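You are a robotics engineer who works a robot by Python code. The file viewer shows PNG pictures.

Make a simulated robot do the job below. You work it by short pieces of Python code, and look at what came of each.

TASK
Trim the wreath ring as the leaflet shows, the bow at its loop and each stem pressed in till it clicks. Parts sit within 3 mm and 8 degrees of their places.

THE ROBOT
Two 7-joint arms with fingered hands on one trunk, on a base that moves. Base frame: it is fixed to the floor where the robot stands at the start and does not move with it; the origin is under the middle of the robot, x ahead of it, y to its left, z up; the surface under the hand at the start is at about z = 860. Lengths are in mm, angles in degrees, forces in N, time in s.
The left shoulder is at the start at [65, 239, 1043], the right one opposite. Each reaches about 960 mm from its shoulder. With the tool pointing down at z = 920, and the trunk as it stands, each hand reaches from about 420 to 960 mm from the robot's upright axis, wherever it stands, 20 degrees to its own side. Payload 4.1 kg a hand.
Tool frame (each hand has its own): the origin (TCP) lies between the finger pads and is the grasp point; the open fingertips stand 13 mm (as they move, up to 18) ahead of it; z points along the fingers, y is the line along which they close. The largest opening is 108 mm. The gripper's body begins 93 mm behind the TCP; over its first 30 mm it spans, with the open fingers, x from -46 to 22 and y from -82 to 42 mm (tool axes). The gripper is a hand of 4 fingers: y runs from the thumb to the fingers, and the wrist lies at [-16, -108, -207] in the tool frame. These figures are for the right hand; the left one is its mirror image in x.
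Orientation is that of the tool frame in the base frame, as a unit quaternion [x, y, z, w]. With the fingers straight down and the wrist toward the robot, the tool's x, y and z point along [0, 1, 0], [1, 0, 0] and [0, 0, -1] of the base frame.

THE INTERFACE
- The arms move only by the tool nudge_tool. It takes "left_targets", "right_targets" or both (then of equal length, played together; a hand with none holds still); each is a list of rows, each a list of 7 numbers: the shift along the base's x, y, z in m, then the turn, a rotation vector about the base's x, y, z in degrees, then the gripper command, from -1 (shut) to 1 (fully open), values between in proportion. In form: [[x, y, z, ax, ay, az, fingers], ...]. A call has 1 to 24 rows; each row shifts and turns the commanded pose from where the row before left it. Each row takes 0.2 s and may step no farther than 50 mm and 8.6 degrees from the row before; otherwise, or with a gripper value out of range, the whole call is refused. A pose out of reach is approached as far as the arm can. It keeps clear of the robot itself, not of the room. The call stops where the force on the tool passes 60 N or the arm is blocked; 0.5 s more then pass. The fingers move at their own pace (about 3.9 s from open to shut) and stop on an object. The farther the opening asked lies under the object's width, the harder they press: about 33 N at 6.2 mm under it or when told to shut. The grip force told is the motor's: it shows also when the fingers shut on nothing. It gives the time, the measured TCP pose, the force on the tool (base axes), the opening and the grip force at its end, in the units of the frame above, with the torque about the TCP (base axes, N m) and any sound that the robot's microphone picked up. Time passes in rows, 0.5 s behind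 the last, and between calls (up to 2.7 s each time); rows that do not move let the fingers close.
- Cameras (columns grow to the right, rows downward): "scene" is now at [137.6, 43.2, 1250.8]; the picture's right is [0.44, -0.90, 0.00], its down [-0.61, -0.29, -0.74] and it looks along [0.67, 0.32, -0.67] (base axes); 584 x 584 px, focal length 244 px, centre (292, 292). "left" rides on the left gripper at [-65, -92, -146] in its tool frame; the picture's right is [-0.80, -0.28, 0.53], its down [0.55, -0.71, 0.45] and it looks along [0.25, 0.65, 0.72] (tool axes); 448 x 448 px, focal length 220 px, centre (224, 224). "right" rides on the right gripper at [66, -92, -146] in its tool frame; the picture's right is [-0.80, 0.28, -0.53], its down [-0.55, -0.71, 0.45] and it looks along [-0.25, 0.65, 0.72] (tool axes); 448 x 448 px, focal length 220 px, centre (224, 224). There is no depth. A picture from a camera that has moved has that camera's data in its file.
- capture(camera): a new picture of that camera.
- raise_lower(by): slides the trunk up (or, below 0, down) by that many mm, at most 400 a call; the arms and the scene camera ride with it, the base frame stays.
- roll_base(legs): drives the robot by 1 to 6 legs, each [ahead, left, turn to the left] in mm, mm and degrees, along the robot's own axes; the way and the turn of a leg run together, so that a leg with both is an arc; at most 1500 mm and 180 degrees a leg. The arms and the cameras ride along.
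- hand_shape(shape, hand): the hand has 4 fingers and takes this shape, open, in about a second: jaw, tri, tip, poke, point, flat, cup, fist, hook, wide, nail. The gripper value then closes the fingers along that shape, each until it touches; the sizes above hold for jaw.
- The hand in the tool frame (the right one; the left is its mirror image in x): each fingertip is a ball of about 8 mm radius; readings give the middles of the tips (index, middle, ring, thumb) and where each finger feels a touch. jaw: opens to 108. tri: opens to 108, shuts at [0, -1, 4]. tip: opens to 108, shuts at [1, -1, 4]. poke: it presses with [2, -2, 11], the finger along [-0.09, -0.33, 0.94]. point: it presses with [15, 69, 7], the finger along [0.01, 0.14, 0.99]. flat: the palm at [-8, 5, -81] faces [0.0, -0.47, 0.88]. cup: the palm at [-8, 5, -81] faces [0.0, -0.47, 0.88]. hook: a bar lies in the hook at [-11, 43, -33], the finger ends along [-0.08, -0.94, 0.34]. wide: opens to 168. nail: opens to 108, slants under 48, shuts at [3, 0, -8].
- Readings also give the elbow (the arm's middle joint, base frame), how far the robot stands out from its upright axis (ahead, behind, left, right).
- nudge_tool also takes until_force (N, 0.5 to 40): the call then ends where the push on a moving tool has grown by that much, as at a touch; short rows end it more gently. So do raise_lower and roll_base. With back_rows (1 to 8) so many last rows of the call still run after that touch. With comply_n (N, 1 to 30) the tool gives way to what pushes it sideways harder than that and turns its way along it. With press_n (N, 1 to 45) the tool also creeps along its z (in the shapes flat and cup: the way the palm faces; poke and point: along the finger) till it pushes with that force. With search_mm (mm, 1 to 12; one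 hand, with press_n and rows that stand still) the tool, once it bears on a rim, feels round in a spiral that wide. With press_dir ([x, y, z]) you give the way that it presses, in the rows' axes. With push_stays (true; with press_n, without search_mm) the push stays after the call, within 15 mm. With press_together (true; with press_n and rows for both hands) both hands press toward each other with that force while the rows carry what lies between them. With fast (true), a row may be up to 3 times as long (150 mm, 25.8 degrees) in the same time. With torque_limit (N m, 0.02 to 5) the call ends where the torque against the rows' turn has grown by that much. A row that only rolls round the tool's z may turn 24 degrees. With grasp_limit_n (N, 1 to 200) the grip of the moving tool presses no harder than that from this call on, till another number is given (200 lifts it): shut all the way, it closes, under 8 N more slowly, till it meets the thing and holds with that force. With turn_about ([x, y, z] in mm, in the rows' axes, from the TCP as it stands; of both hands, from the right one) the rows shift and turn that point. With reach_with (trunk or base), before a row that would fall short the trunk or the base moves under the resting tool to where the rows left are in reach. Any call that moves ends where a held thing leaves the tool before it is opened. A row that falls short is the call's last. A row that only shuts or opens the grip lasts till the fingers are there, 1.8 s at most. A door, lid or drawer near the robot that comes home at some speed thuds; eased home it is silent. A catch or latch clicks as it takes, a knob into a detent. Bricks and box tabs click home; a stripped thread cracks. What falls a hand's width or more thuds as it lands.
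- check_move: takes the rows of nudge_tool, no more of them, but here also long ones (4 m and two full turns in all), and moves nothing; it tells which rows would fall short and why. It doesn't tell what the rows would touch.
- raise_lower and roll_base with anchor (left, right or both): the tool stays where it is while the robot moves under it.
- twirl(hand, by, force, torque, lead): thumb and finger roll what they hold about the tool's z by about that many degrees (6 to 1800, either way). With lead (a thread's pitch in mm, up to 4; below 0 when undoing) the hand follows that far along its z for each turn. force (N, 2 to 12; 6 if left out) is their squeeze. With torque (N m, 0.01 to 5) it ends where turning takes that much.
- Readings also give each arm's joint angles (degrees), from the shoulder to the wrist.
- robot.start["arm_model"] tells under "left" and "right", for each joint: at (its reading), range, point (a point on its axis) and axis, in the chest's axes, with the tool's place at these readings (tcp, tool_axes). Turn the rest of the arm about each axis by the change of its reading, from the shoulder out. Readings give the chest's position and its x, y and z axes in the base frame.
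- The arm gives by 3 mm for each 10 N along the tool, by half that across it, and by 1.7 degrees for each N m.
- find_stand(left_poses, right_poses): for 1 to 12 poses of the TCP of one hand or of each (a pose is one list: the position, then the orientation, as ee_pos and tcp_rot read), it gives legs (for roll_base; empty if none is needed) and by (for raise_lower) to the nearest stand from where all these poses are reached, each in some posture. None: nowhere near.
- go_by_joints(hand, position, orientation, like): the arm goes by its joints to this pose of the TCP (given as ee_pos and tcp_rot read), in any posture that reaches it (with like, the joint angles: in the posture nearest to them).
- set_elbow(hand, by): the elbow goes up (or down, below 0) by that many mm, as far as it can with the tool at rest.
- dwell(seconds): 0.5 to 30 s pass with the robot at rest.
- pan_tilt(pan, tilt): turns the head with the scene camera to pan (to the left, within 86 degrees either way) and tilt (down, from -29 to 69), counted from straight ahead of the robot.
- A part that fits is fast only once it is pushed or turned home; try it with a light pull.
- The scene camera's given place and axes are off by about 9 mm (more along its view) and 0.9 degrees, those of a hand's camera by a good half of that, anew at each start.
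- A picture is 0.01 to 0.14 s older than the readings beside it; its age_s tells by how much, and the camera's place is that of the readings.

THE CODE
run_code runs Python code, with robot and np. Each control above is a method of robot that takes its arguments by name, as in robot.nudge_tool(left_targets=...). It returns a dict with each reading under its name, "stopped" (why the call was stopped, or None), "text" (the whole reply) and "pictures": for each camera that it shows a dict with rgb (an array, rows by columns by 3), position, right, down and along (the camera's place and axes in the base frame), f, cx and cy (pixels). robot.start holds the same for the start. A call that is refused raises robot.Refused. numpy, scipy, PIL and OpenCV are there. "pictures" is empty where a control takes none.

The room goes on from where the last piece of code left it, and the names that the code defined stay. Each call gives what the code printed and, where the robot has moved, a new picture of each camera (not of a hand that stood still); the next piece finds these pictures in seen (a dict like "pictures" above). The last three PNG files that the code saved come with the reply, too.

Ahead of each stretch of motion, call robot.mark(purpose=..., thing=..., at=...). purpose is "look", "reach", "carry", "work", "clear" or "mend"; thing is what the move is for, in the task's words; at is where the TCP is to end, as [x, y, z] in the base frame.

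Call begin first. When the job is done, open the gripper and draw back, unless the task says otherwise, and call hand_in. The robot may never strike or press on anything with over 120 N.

Request:
begin()

```text
The code runs in /workdir/runs/start0.
time: 0.0
left_ee_pos: [412.6, 474.2, 1128.6]
left_tcp_rot: [0.707, 0.707, -0.001, 0.0]
left_force: [-0.1, -0.1, -0.3]
left_moment: [-0.04, 0.0, -0.02]
left_grip_width: 107.4
left_grip_force: 0.1
left_shape: jaw
left_fingertips: [[-9.2, 61.3, 4.8], [10.1, 62.2, 3.7], [27.8, 62.3, -0.3], [7.0, -60.8, 1.7]]
left_joint angles: [-12.2, 97.2, 60.9, 124.2, 102.5, -95.6, 38.2]
left_elbow: [73.4, 616.9, 1113.3]
right_ee_pos: [611.0, 69.9, 1202.0]
right_tcp_rot: [0.707, 0.707, 0.0, 0.0]
right_force: [0.8, 0.2, 0.0]
right_moment: [0.01, 0.05, 0.02]
right_grip_width: 107.7
right_grip_force: 0.1
right_shape: jaw
right_fingertips: [[9.5, 60.8, 3.8], [-9.9, 62.0, 4.9], [-28.5, 62.4, 0.4], [-6.9, -61.1, 1.8]]
right_joint angles: [130.0, 35.8, -84.4, 65.2, -81.7, 86.2, -122.6]
right_elbow: [370.9, -244.9, 1336.5]
trunk travel left (down, up): [-549.0, 391.0]
robot x, y, heading: [-0.8, -1.5, -0.3]
stands out: [693.0, 289.0, 694.0, 318.0]
chest position: [3.5, 2.2, 1043.1]
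chest axes: [[1.0, 0.0, -0.003], [0.0, 1.0, -0.0021], [0.003, 0.0021, 1.0]]
head pan, tilt: [25.8, 42.1]
at 0 s; pictures: scene, right, left
```

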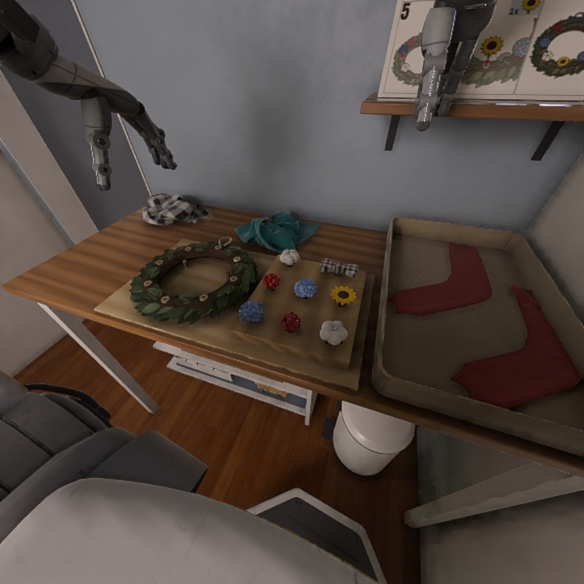

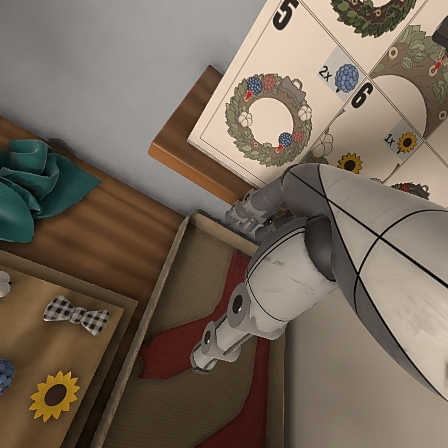

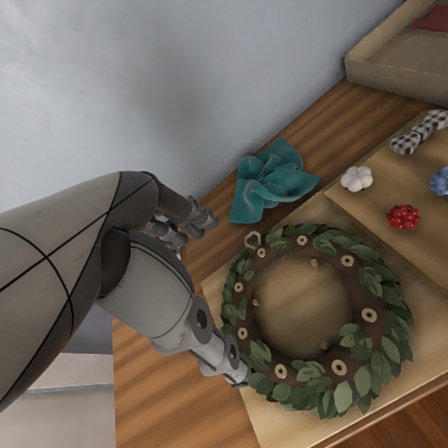

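```python
from PIL import Image
import cv2, json
print(robot.start.keys())
P0=robot.start['pictures']
for k,v in P0.items():
    print(k,{a:b for a,b in v.items() if a!='rgb'})
def save(p,name,box=None,s=2):
    im=Image.fromarray(np.asarray(p['rgb'] if isinstance(p,dict) else p).astype(np.uint8))
    if box: im=im.crop(box)
    im=im.resize((int(im.width*s),int(im.height*s)),Image.LANCZOS)
    im.save(name)
save(P0['scene'],'a.png',(100,200,400,400),4)
save(P0['right'],'b.png',(180,0,448,240),4)
save(P0['left'],'c.png',(200,100,448,448),3)
print(robot.start['arm_model'])
```

```text
dict_keys(['stopped', 'text', 'time', 'left_ee_pos', 'left_tcp_rot', 'left_force', 'left_moment', 'left_grip_width', 'left_grip_force', 'left_shape', 'left_fingertips', 'left_joint angles', 'left_elbow', 'right_ee_pos', 'right_tcp_rot', 'right_force', 'right_moment', 'right_grip_width', 'right_grip_force', 'right_shape', 'right_fingertips', 'right_joint angles', 'right_elbow', 'trunk travel left (down, up)', 'robot x, y, heading', 'stands out', 'chest position', 'chest axes', 'head pan, tilt', 'pictures', 'arm_model'])
scene {'position': array([ 137.6,   43.2, 1250.8]), 'right': array([ 4.359e-01, -9.000e-01,  6.000e-04]), 'down': array([-0.6051, -0.2936, -0.7401]), 'along': array([ 0.6662,  0.3222, -0.6725]), 'f': 244.3, 'cx': 292.0, 'cy': 292.0, 'age_s': 0.033}
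right {'position': array([ 519.3,  135.3, 1348.8]), 'right': array([ 0.284 , -0.7978,  0.5319]), 'down': array([-0.707 , -0.5489, -0.4459]), 'along': array([ 0.6477, -0.2494, -0.7199]), 'f': 219.7, 'cx': 224.0, 'cy': 224.0, 'age_s': 0.042}
left {'position': array([ 321.6,  408.8, 1274.9]), 'right': array([-0.2838, -0.7973, -0.5327]), 'down': array([-0.7057,  0.5499, -0.4469]), 'along': array([ 0.6492,  0.2491, -0.7187]), 'f': 219.7, 'cx': 224.0, 'cy': 224.0, 'age_s': 0.032}
{'left': {'at': [-12.19, 97.2, 60.87, 124.15, 102.54, -95.56, 38.23], 'range': [[-66.0, 170.0], [-23.0, 147.0], [-147.0, 147.0], [2.0, 144.0], [-164.0, 164.0], [-115.0, 115.0], [-172.0, 172.0]], 'point': [[66.9, 163.4, 0.9], [62.3, 236.9, 1.5], [58.0, 350.7, 16.5], [68.8, 613.8, 75.4], [138.9, 573.0, 150.1], [297.4, 485.3, 297.8], [330.7, 485.5, 254.0]], 'axis': [[0.0009, -0.9547, -0.2976], [0.9781, 0.0628, -0.1986], [0.037, -0.9907, -0.1311], [0.7546, 0.1137, -0.6463], [-0.563, 0.6183, -0.5485], [-0.493, -0.7838, -0.3776], [-0.6057, -0.0023, 0.7957]], 'slides': [False, False, False, False, False, False, False], 'tcp': [406.6, 469.8, 91.3], 'tool_axes': [[0.0008, 1.0, 0.0035], [1.0, -0.0008, 0.0049], [0.0049, 0.0035, -1.0]]}, 'right': {'at': [130.02, 35.8, -84.41, 65.17, -81.73, 86.22, -122.63], 'range': [[-66.0, 170.0], [-23.0, 147.0], [-147.0, 147.0], [2.0, 144.0], [-164.0, 164.0], [-115.0, 115.0], [-172.0, 172.0]], 'point': [[66.9, -167.9, 0.1], [83.4, -231.0, 34.2], [166.5, -245.5, 112.1], [366.2, -248.3, 293.7], [434.0, -176.3, 342.4], [495.3, 47.4, 371.3], [528.5, 47.6, 327.5]], 'axis': [[-0.0009, -0.956, 0.2935], [0.6453, -0.2248, -0.7302], [0.7237, -0.1263, 0.6785], [-0.666, 0.1295, 0.7346], [0.4679, 0.8396, 0.2762], [-0.6707, 0.5408, -0.5076], [0.6051, 0.0032, -0.7961]], 'slides': [False, False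, False, False, False, False, False], 'tcp': [604.3, 64.5, 164.8], 'tool_axes': [[-0.0004, 1.0, 0.0037], [1.0, 0.0004, 0.0042], [0.0042, 0.0037, -1.0]]}}
at 0 s; pictures: a.png, b.png, c.png
```

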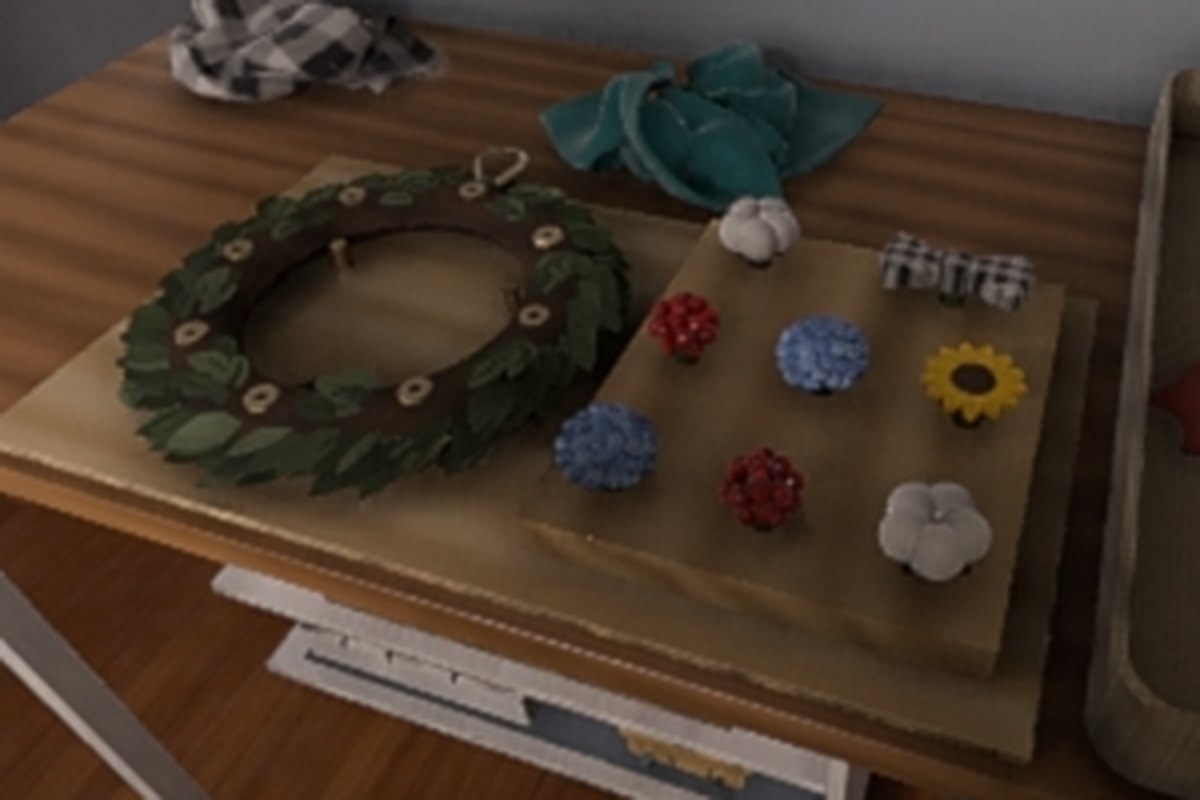

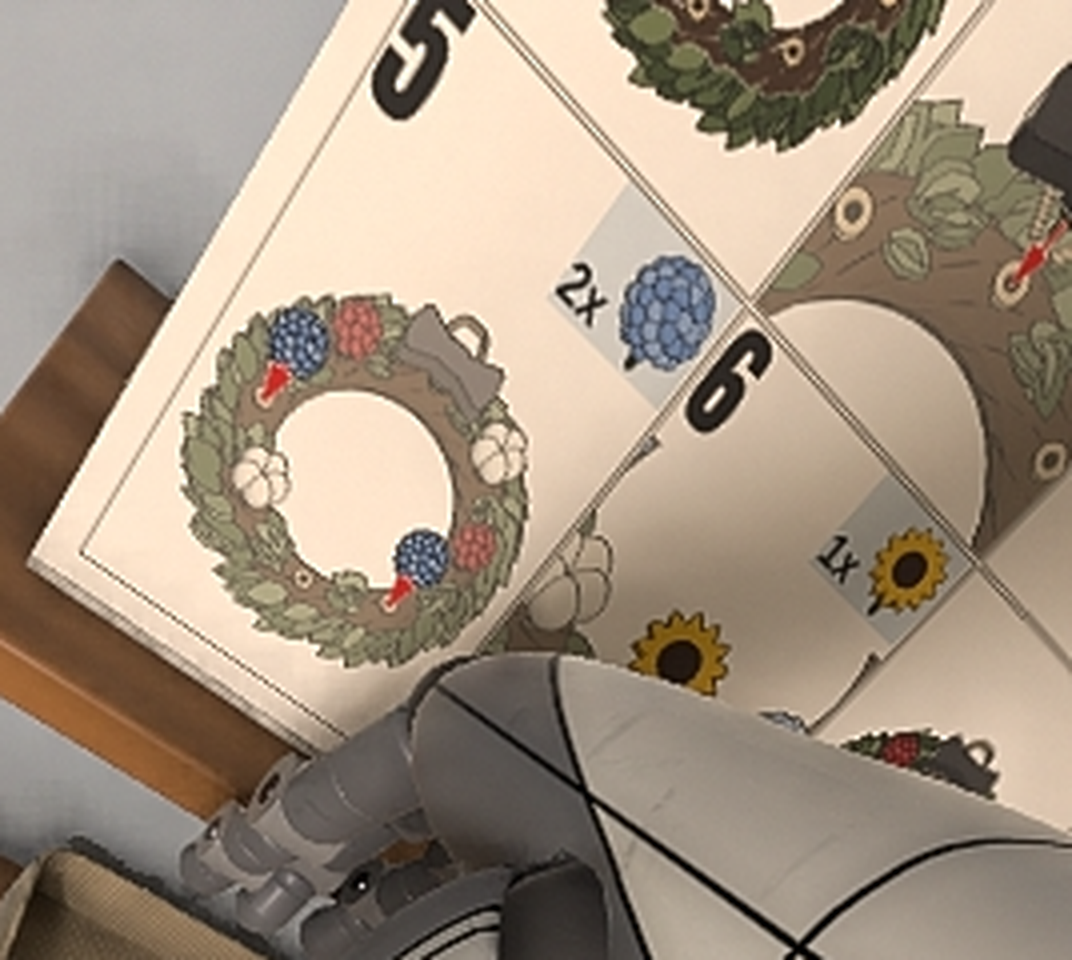

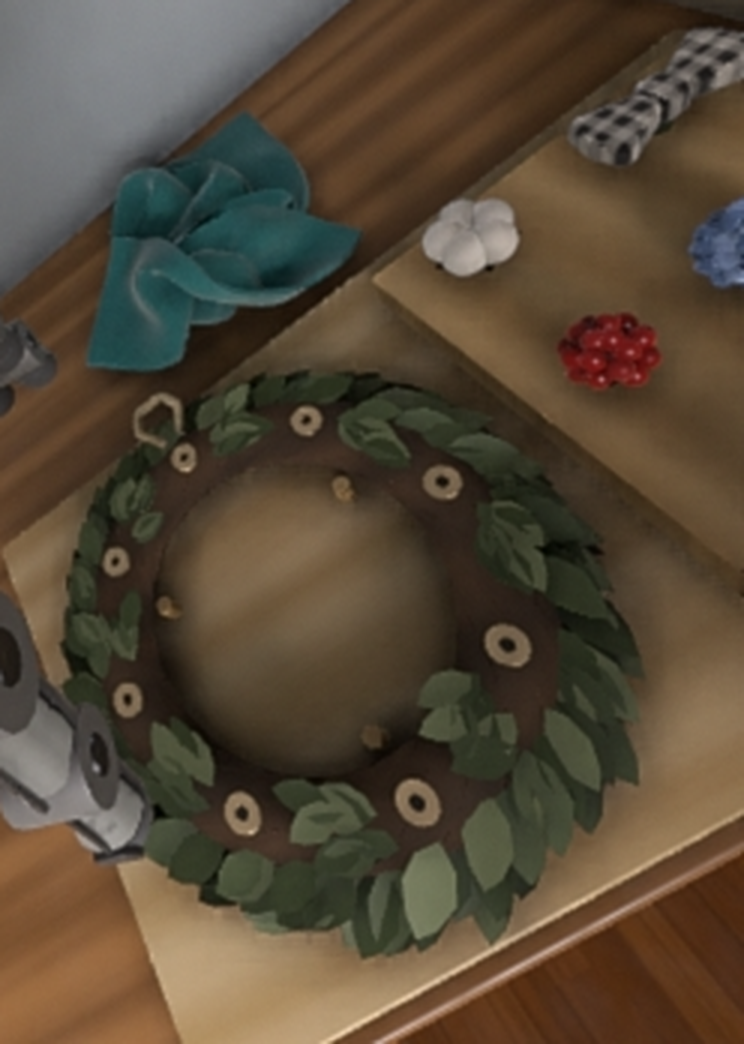

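```python
np.set_printoptions(precision=1,suppress=True)
from scipy.spatial.transform import Rotation as Rot
def ray(p,u,v):
    d=np.array(p['along'])+np.array(p['right'])*(u-p['cx'])/p['f']+np.array(p['down'])*(v-p['cy'])/p['f']
    return np.array(p['position'],float),d/np.linalg.norm(d)
def proj(p,X):
    d=np.array(X,float)-p['position']
    z=d@p['along']
    return np.stack([p['cx']+p['f']*(d@p['right'])/z,p['cy']+p['f']*(d@p['down'])/z],-1)
def onz(p,u,v,z):
    o,d=ray(p,u,v); return o+d*(z-o[2])/d[2]
def tri(obs):
    A=np.zeros((3,3));b=np.zeros(3);R=[]
    for p,u,v in obs:
        o,d=ray(p,u,v);M=np.eye(3)-np.outer(d,d);A+=M;b+=M@o;R.append((o,M))
    X=np.linalg.solve(A,b)
    return X,[round(float(np.linalg.norm(M@(X-o))),1) for o,M in R]
sS=np.array([(472,189),(547,237),(534,314),(414,390),(260,397),(190,332),(237,249),(351,195)])/4+[100,200]
sL=np.array([(183,457),(306,420),(442,482),(507,645),(417,802),(242,813),(128,699),(116,561)])/3+[200,100]
for a,b in zip(sS,sL):
    print(tri([(P0['scene'],*a),(P0['left'],*b)]))
print('cotton',tri([(P0['scene'],100+759/4,200+228/4),(P0['left'],200+470/3,100+236/3)]))
print('berry',tri([(P0['scene'],100+685/4,200+324/4),(P0['left'],200+610/3,100+350/3)]))
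print('bow',tri([(P0['scene'],100+957/4,200+272/4),(P0['left'],200+657/3,100+100/3),(P0['right'],76,315)]))
print('sun',tri([(P0['scene'],100+973/4,200+378/4),(P0['right'],55,395)]))
print('shelf corner',tri([(P0['scene'],362,103),(P0['right'],149,150)]))
print('5',tri([(P0['scene'],405,12),(P0['right'],285,14)]))
```

```text
(array([564.6, 487.9, 883. ]), [11.9, 11.9])
(array([539.5, 406.1, 883.5]), [11.1, 11.1])
(array([465.2, 364.2, 887.9]), [12.9, 12.9])
(array([385.6, 386.6, 887.4]), [13.5, 13.5])
(array([345.8, 458.7, 888.4]), [14.1, 14.1])
(array([368.5, 539. , 887.7]), [14.3, 14.3])
(array([441.9, 581.8, 884.8]), [13.3, 13.3])
(array([523.2, 560.6, 883. ]), [12.3, 12.3])
cotton (array([573.6, 268.4, 909.1]), [10.7, 10.7])
berry (array([474.7, 265.9, 908.4]), [11.9, 11.9])
bow (array([578.9, 151.5, 911.7]), [14.4, 9.7, 5.6])
sun (array([486.6, 110.8, 933.6]), [6.9, 6.9])
shelf corner (array([ 666.9,  169.9, 1208.9]), [4.1, 4.1])
5 (array([ 778.9,  144. , 1322.4]), [1.4, 1.4])
at 0 s; pictures: none, as the robot has not moved
```

```python
robot.mark(purpose="look",thing="leaflet",at=[412.6,474.2,1128.6])
r=robot.pan_tilt(pan=0,tilt=10)
print(r['text'])
S1=robot.capture(camera='scene')['pictures']['scene']
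print({a:b for a,b in S1.items() if a!='rgb'})
save(S1,'a.png',(200,120,440,300),5)
```

```text
time: 1.4
left_ee_pos: [412.8, 474.4, 1128.3]
left_tcp_rot: [0.707, 0.707, -0.001, 0.001]
left_force: [-1.4, 1.6, -0.2]
left_moment: [-0.01, 0.01, 0.03]
left_grip_width: 107.4
left_grip_force: 0.1
left_shape: jaw
left_fingertips: [[-9.2, 61.3, 4.8], [10.1, 62.2, 3.7], [27.8, 62.3, -0.3], [7.0, -60.8, 1.7]]
left_joint angles: [-12.2, 97.2, 60.8, 124.1, 102.6, -95.5, 38.2]
left_elbow: [73.4, 616.9, 1113.3]
right_ee_pos: [611.0, 69.4, 1202.1]
right_tcp_rot: [0.707, 0.707, -0.002, 0.0]
right_force: [-0.7, 0.7, -0.1]
right_moment: [0.0, 0.0, -0.01]
right_grip_width: 107.7
right_grip_force: 0.0
right_shape: jaw
right_fingertips: [[9.5, 60.8, 3.8], [-9.9, 62.0, 4.9], [-28.5, 62.4, 0.4], [-6.9, -61.1, 1.8]]
right_joint angles: [130.0, 35.8, -84.4, 65.1, -81.7, 86.3, -122.7]
right_elbow: [368.1, -246.1, 1333.5]
trunk travel left (down, up): [-549.0, 391.0]
robot x, y, heading: [-0.8, -1.5, -0.3]
stands out: [693.0, 289.0, 694.0, 318.0]
chest position: [3.5, 2.2, 1043.1]
chest axes: [[1.0, 0.0, -0.003], [0.0, 1.0, -0.0021], [0.003, 0.0021, 1.0]]
head pan, tilt: [0.1, 9.9]
{'position': array([ 159.5,    2.9, 1308. ]), 'right': array([ 0., -1.,  0.]), 'down': array([-0.2, -0. , -1. ]), 'along': array([ 1. ,  0. , -0.2]), 'f': 244.3, 'cx': 292.0, 'cy': 292.0, 'age_s': 0.037}
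at 1 s; pictures: scene, a.png
```

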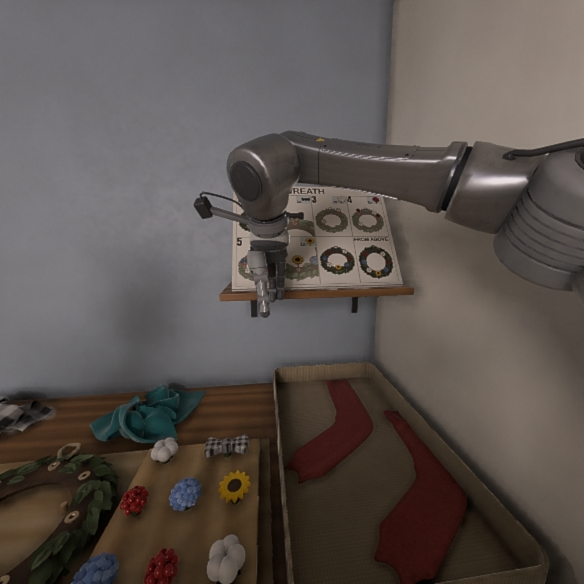

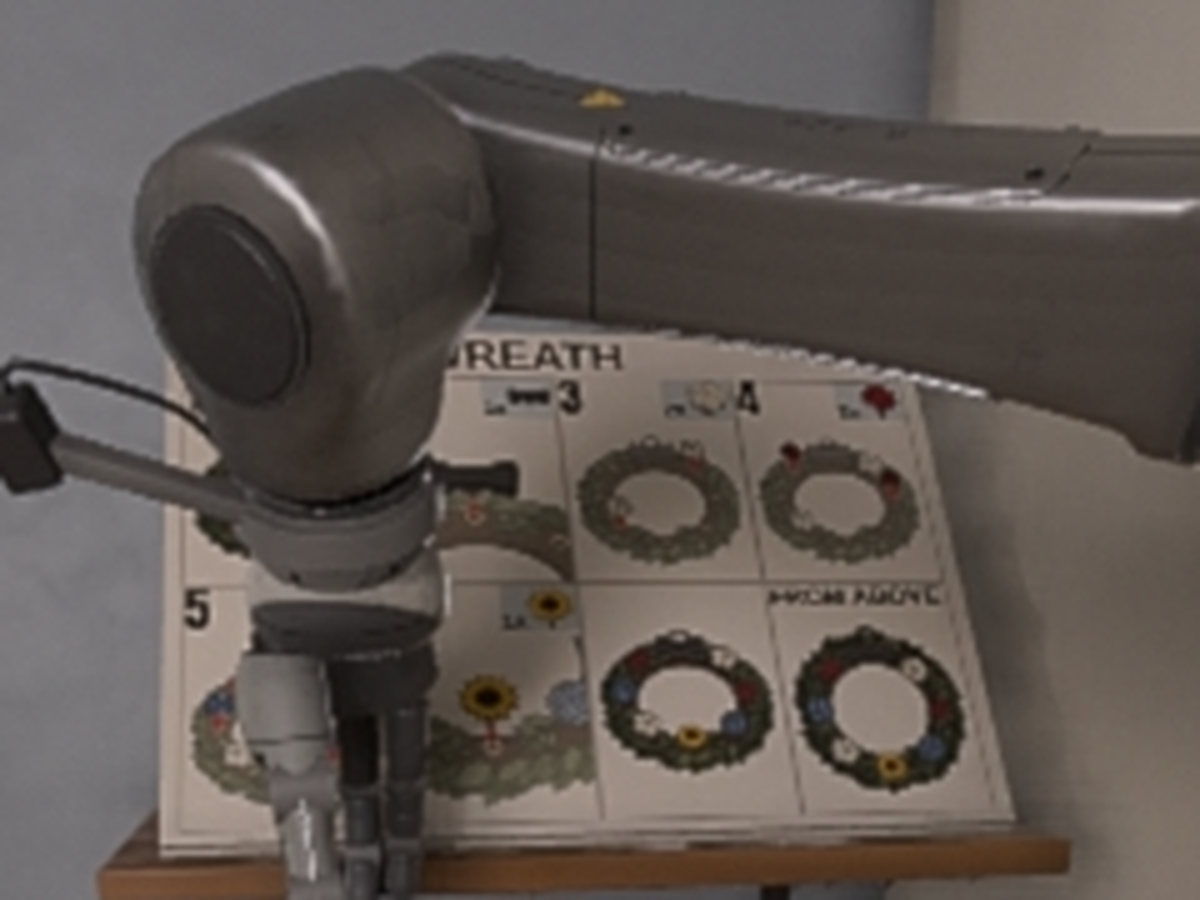

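```python
S0=P0['scene']
print('floor/wall',onz(S0,418,435,0),onz(S0,418,580,0),onz(S0,418,500,0))
print('table back',onz(S0,215,207,860),onz(S0,385,231,860),onz(S1,60,399,860),onz(S1,270,384,860))
print('table front',onz(S0,3,287,860),onz(S0,360,392,860))
print('board',[onz(S0,*q,860) for q in [(95,309),(358,388),(374,274),(183,239)]])
print('shelf corner',tri([(S0,362,103),(P0['right'],149,150),(S1,220,295)]))
print('leaflet BL',tri([(S0,378,97),(P0['right'],187,141),(S1,232,290)]))
print('shelf right',onz(S1,414,289,1209))
print('corner',[ray(S1,*q)[0]+ray(S1,*q)[1]*(790-159.5)/ray(S1,*q)[1][0] for q in [(376,358),(385,150),(393,5)]])
save(S1,'a.png',(0,420,290,584),4)
save(P0['right'],'b.png',(0,240,160,448),5)
save(S0,'c.png',(225,240,375,360),8)
q=[0.7071,0.7071,0,0]
poses=[[579,151,915]+q,[574,268,915]+q,[380,100,915]+q,[375,260,915]+q,[565,488,915]+q,[346,459,915]+q,[442,582,915]+q,[385,386,915]+q,[380,100,980]+q]
print(robot.find_stand(left_poses=poses))
```

```text
floor/wall [ 745.  -311.9    0. ] [ 281.5 -352.     0. ] [ 498.6 -333.3    0. ]
table back [833.5 709.6 860. ] [925.8  85.6 860. ] [826.5 701.7 860. ] [912.2  76.7 860. ]
table front [234.4 870.4 860. ] [353.9  23.8 860. ]
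board [array([284.6, 597.5, 860. ]), array([359.2,  28.5, 860. ]), array([679.8,  69.6, 860. ]), array([597.7, 644. , 860. ])]
shelf corner (array([ 669.3,  165.8, 1209. ]), [0.5, 8.7, 9.1])
leaflet BL (array([ 705.8,  147.6, 1214. ]), [1.2, 7.8, 7.8])
shelf right [ 761.1 -300.8 1209. ]
corner [array([ 790. , -228.2, 1011.5]), array([ 790. , -216.6, 1538.5]), array([ 790. , -214. , 1827.6])]
{'stopped': None, 'text': 'legs: []\nby: 0.0', 'legs': [], 'by': 0.0, 'pictures': {}}
at 1 s; pictures: scene, a.png, b.png, c.png
```

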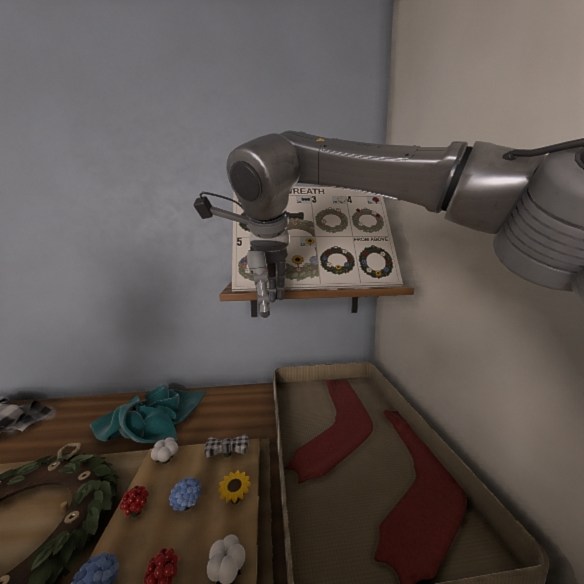

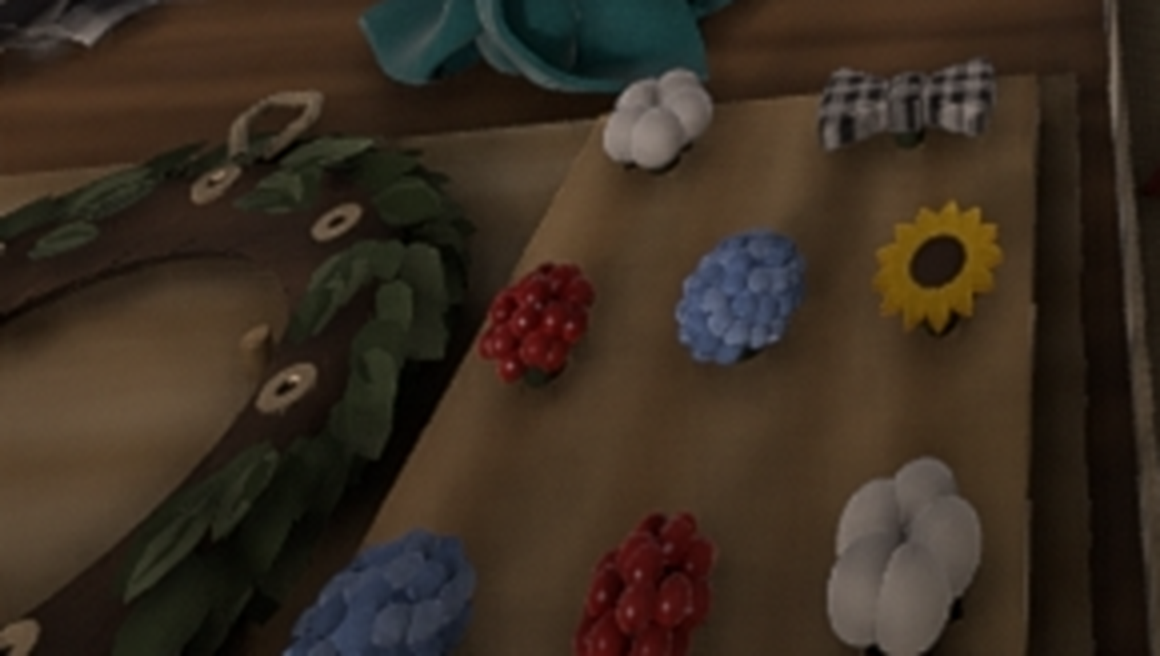

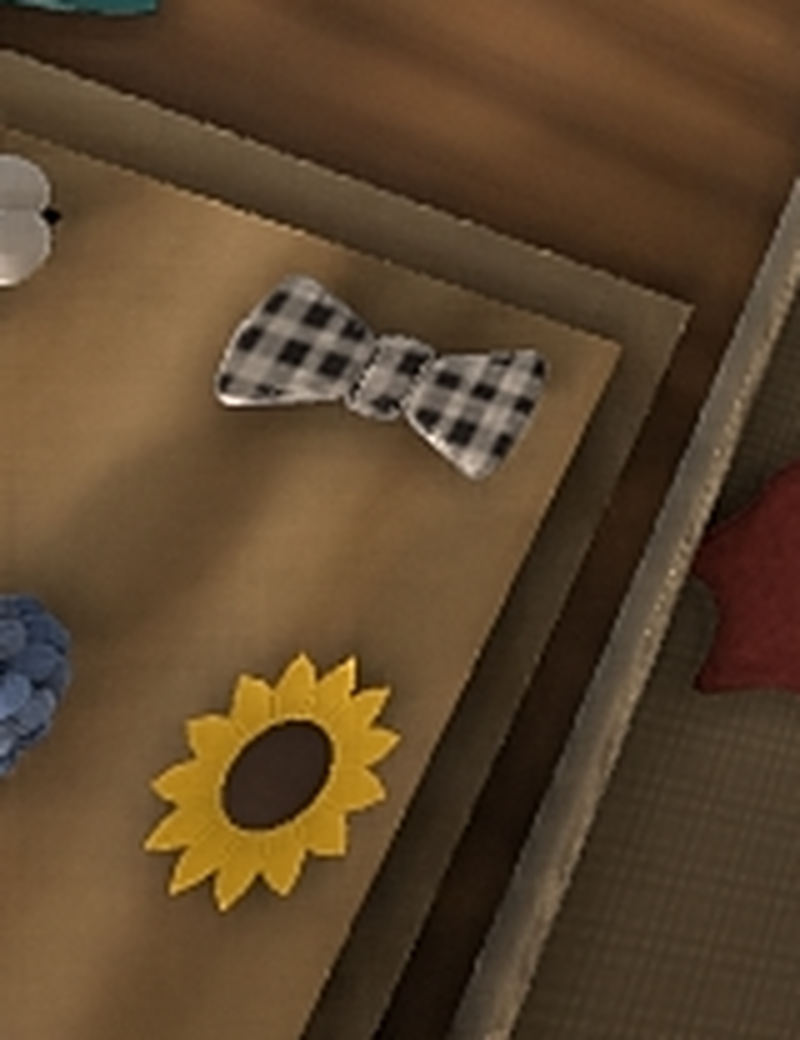

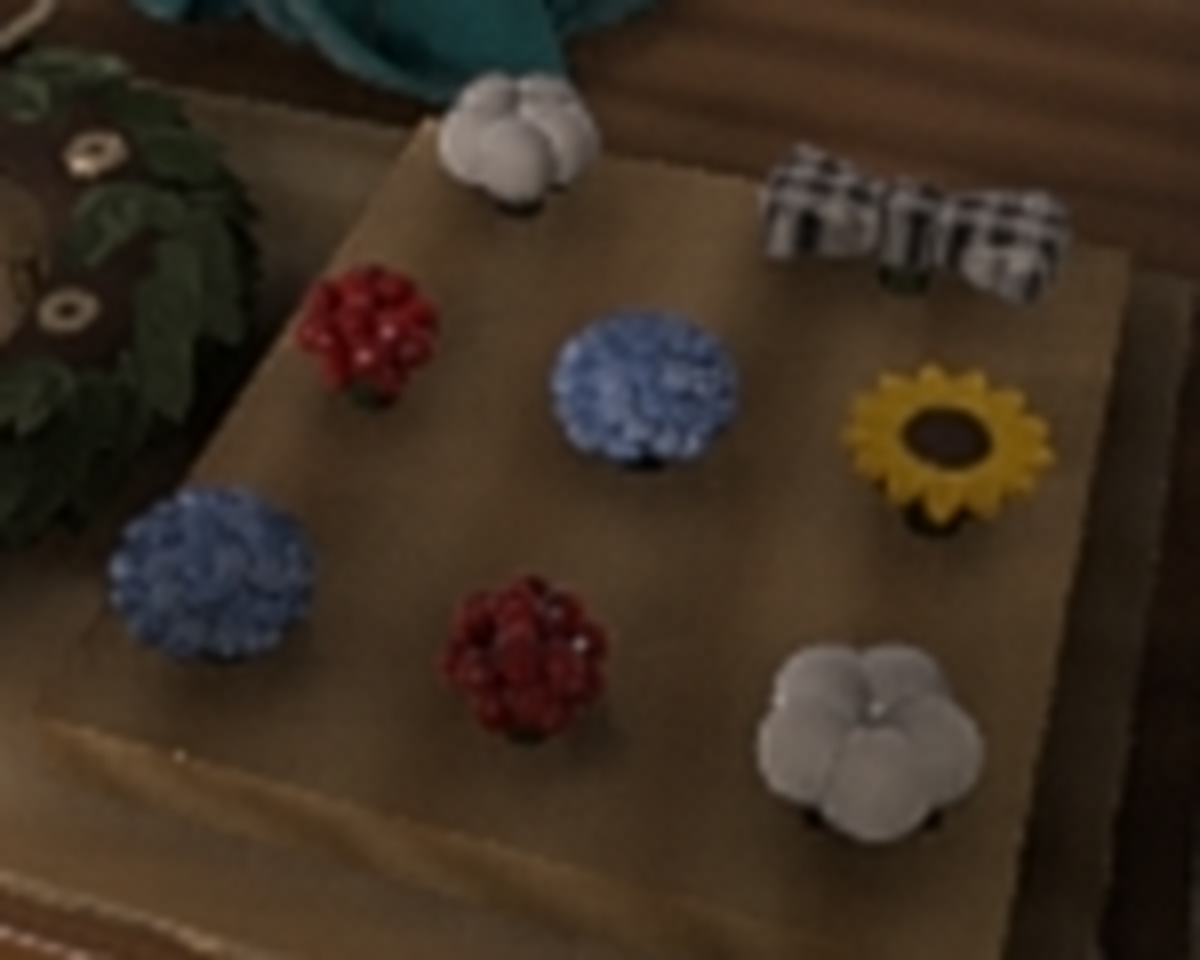

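```python
from PIL import ImageDraw
def Rq(q): return Rot.from_quat(q).as_matrix()
def tips(r,h): return np.array(r[h+'_ee_pos'])+np.array(r[h+'_fingertips'])@Rq(r[h+'_tcp_rot']).T
def crop(p,box,s,pts=None,gain=1.0,lines=None,grid=None):
    a=np.asarray(p['rgb'] if isinstance(p,dict) else p).astype(float)
    if gain!=1: a=255*(a/255)**(1/gain)
    im=Image.fromarray(a.clip(0,255).astype(np.uint8)).crop(box)
    im=im.resize((int(im.width*s),int(im.height*s)),Image.BICUBIC)
    d=ImageDraw.Draw(im)
    if grid:
        for u in range(-(-box[0]//grid)*grid,box[2],grid):
            d.line([((u-box[0])*s,0),((u-box[0])*s,8)],fill=(255,255,0)); d.text(((u-box[0])*s+2,8),str(u),fill=(255,255,0))
        for v in range(-(-box[1]//grid)*grid,box[3],grid):
            d.line([(0,(v-box[1])*s),(8,(v-box[1])*s)],fill=(255,255,0)); d.text((10,(v-box[1])*s-5),str(v),fill=(255,255,0))
    if pts is not None:
        for u,v in np.array(pts).reshape(-1,2):
            x,y=(u-box[0])*s,(v-box[1])*s
            d.line([(x-5,y),(x+5,y)],fill=(0,255,0)); d.line([(x,y-5),(x,y+5)],fill=(0,255,0))
    if lines is not None:
        for L in lines:
            d.line([((u-box[0])*s,(v-box[1])*s) for u,v in L],fill=(0,255,255))
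    return im
def hcat(ims):
    W=sum(i.width for i in ims);H=max(i.height for i in ims);o=Image.new('RGB',(W,H));x=0
    for i in ims: o.paste(i,(x,0));x+=i.width
    return o
def vcat(ims):
    W=max(i.width for i in ims);H=sum(i.height for i in ims);o=Image.new('RGB',(W,H));y=0
    for i in ims: o.paste(i,(0,y));y+=i.height
    return o
def sph(p,X,rad):
    d=np.array(X)-p['position'];d/=np.linalg.norm(d);a=np.cross(d,[0.3,0.1,1]);a/=np.linalg.norm(a);b=np.cross(d,a)
    t=np.linspace(0,2*np.pi,40)
    return proj(p,np.array(X)+rad*(np.outer(np.cos(t),a)+np.outer(np.sin(t),b)))
def rectify(p,O,ex,ey,w,h,s):
    U,V=np.meshgrid(np.arange(int(w*s))/s,np.arange(int(h*s))/s)
    X=np.array(O)+U[...,None]*np.array(ex)+V[...,None]*np.array(ey)
    uv=proj(p,X).astype(np.float32)-0.5
    return cv2.remap(np.asarray(p['rgb']).astype(np.uint8),uv[...,0],uv[...,1],cv2.INTER_CUBIC)
st=robot.start;L0=P0['left'];R0=P0['right']
tl=tips(st,'left');tr=tips(st,'right');r1=r
hcat([crop(S0,(85,135,185,200),7,lines=[sph(S0,t,8) for t in tl],gain=1.5),crop(S0,(405,70,470,135),7,lines=[sph(S0,t,8) for t in tr],gain=1.5),crop(S1,(245,260,295,325),7,lines=[sph(S1,t,8) for t in tips(r1,'right')],gain=1.5)]).save('a.png')
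hcat([crop(L0,(140,180,270,400),4,lines=[sph(L0,t,8) for t in tl]),crop(R0,(178,180,308,400),4,lines=[sph(R0,t,8) for t in tr])]).save('b.png')
th=np.radians(8);ex=np.array([np.sin(th),-np.cos(th),0]);fw=np.array([np.cos(th),np.sin(th),0]);up=fw*np.sin(np.radians(33))+np.array([0,0,1])*np.cos(np.radians(33))
O=np.array([706,150,1214])+up*300-ex*20
vcat([Image.fromarray(rectify(R0,O,ex,-up,460,320,2.2)),Image.fromarray(rectify(S1,O,ex,-up,460,320,2.2))]).save('c.png')
```

```text
at 1 s; pictures: a.png, b.png, c.png
```

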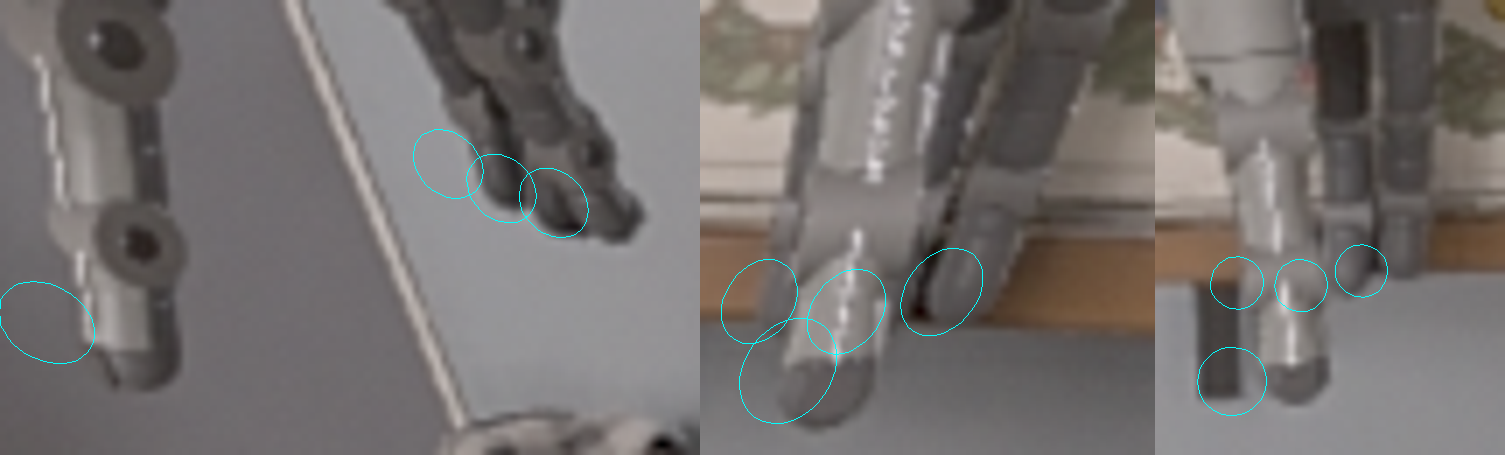

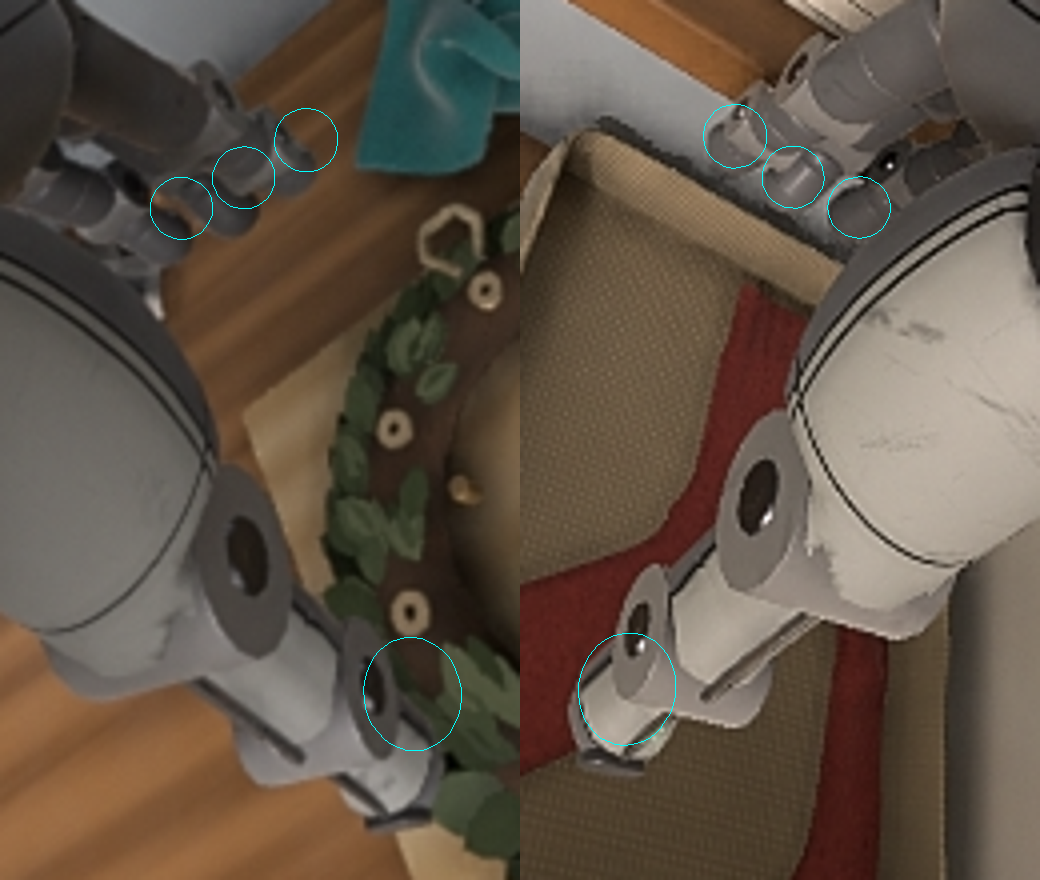

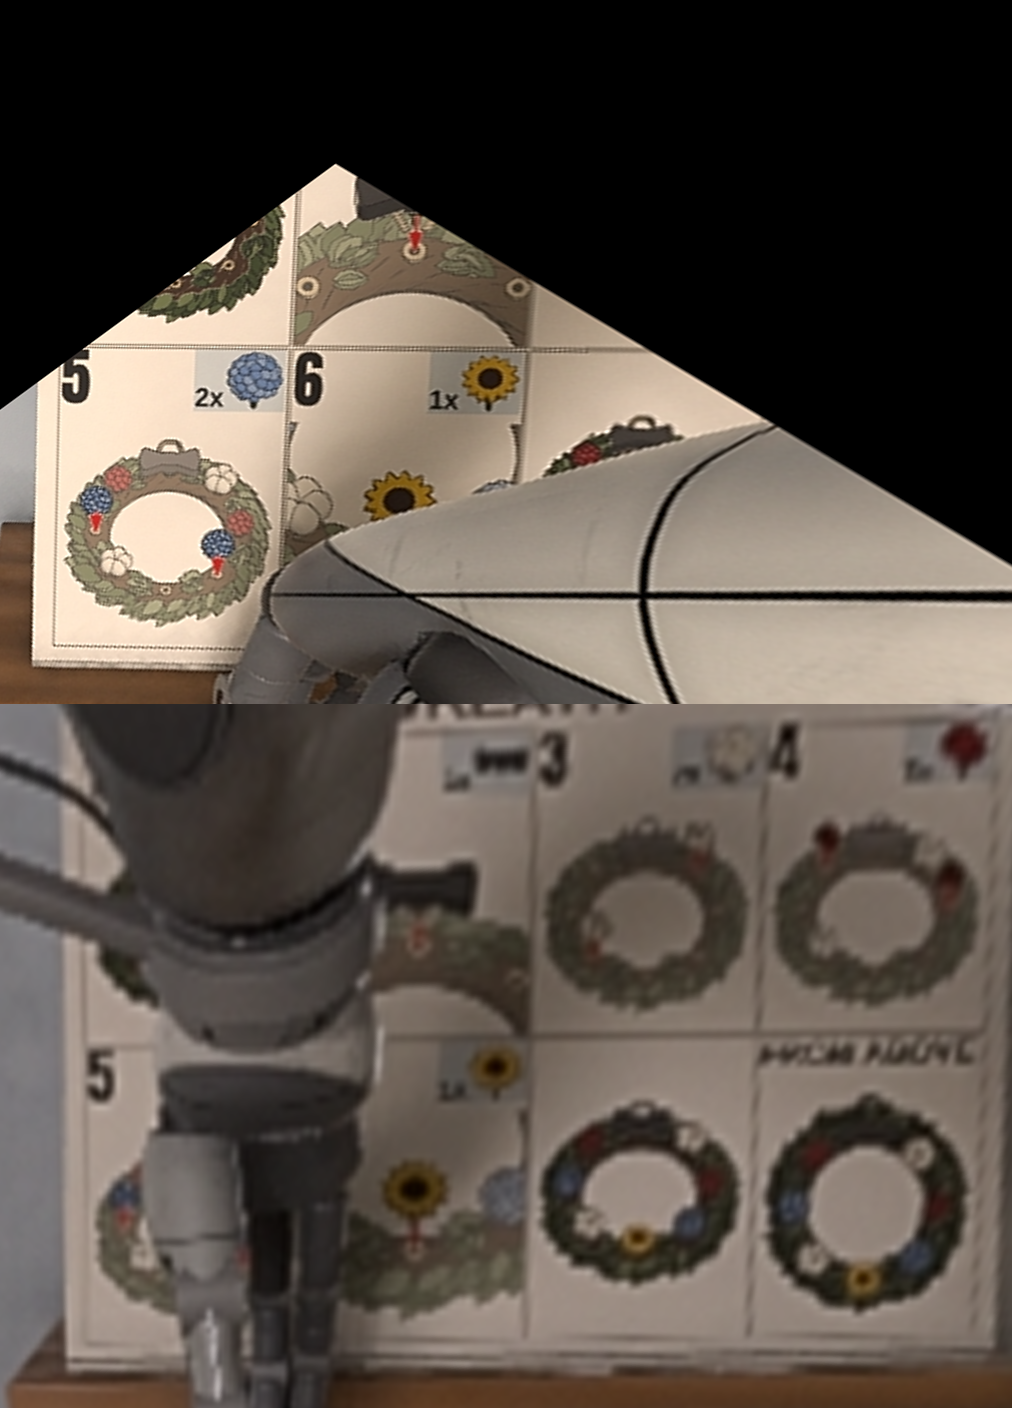

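```python
def headcam(pan,tilt):
    a,t=np.radians([pan,tilt]);al=np.array([np.cos(a)*np.cos(t),np.sin(a)*np.cos(t),-np.sin(t)]);ri=np.array([np.sin(a),-np.cos(a),0]);dn=np.cross(al,ri)
    pos=np.array([55+103*np.cos(a),3+103*np.sin(a),1308-(tilt-10)*1.8])
    return dict(position=pos,right=ri,down=dn,along=al,f=244.3,cx=292,cy=292)
ext=np.array([(346,459,885),(368,539,885),(442,582,885),(385,386,885),(385,100,885),(375,260,885),(579,151,915)])
for pt in [(30,20),(35,15),(35,20),(40,15),(25,22)]:
    print(pt,proj(headcam(*pt),ext).round().tolist())
```

```text
(30, 20) [[168.0, 417.0], [155.0, 395.0], [172.0, 371.0], [209.0, 418.0], [348.0, 499.0], [256.0, 452.0], [354.0, 388.0]]
(35, 15) [[189.0, 440.0], [177.0, 416.0], [195.0, 392.0], [229.0, 444.0], [375.0, 551.0], [276.0, 486.0], [380.0, 422.0]]
(35, 20) [[193.0, 409.0], [181.0, 387.0], [197.0, 365.0], [231.0, 413.0], [369.0, 506.0], [277.0, 450.0], [377.0, 393.0]]
(40, 15) [[214.0, 433.0], [203.0, 410.0], [219.0, 387.0], [251.0, 440.0], [400.0, 562.0], [297.0, 486.0], [406.0, 429.0]]
(25, 22) [[144.0, 415.0], [128.0, 394.0], [147.0, 368.0], [187.0, 413.0], [326.0, 479.0], [236.0, 442.0], [331.0, 374.0]]
at 1 s; pictures: none, as the robot has not moved
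```

```python
robot.mark(purpose="look",thing="wreath ring and stems",at=[412.6,474.2,1128.6])
r2=robot.pan_tilt(pan=22,tilt=12)
S2=robot.capture(camera='scene')['pictures']['scene']
crop(S2,(40,370,240,540),6,gain=1.5,grid=10).save('a.png')
crop(S2,(200,390,380,584),6,gain=1.5,grid=10).save('b.png')
```

```text
at 3 s; pictures: scene, a.png, b.png
```

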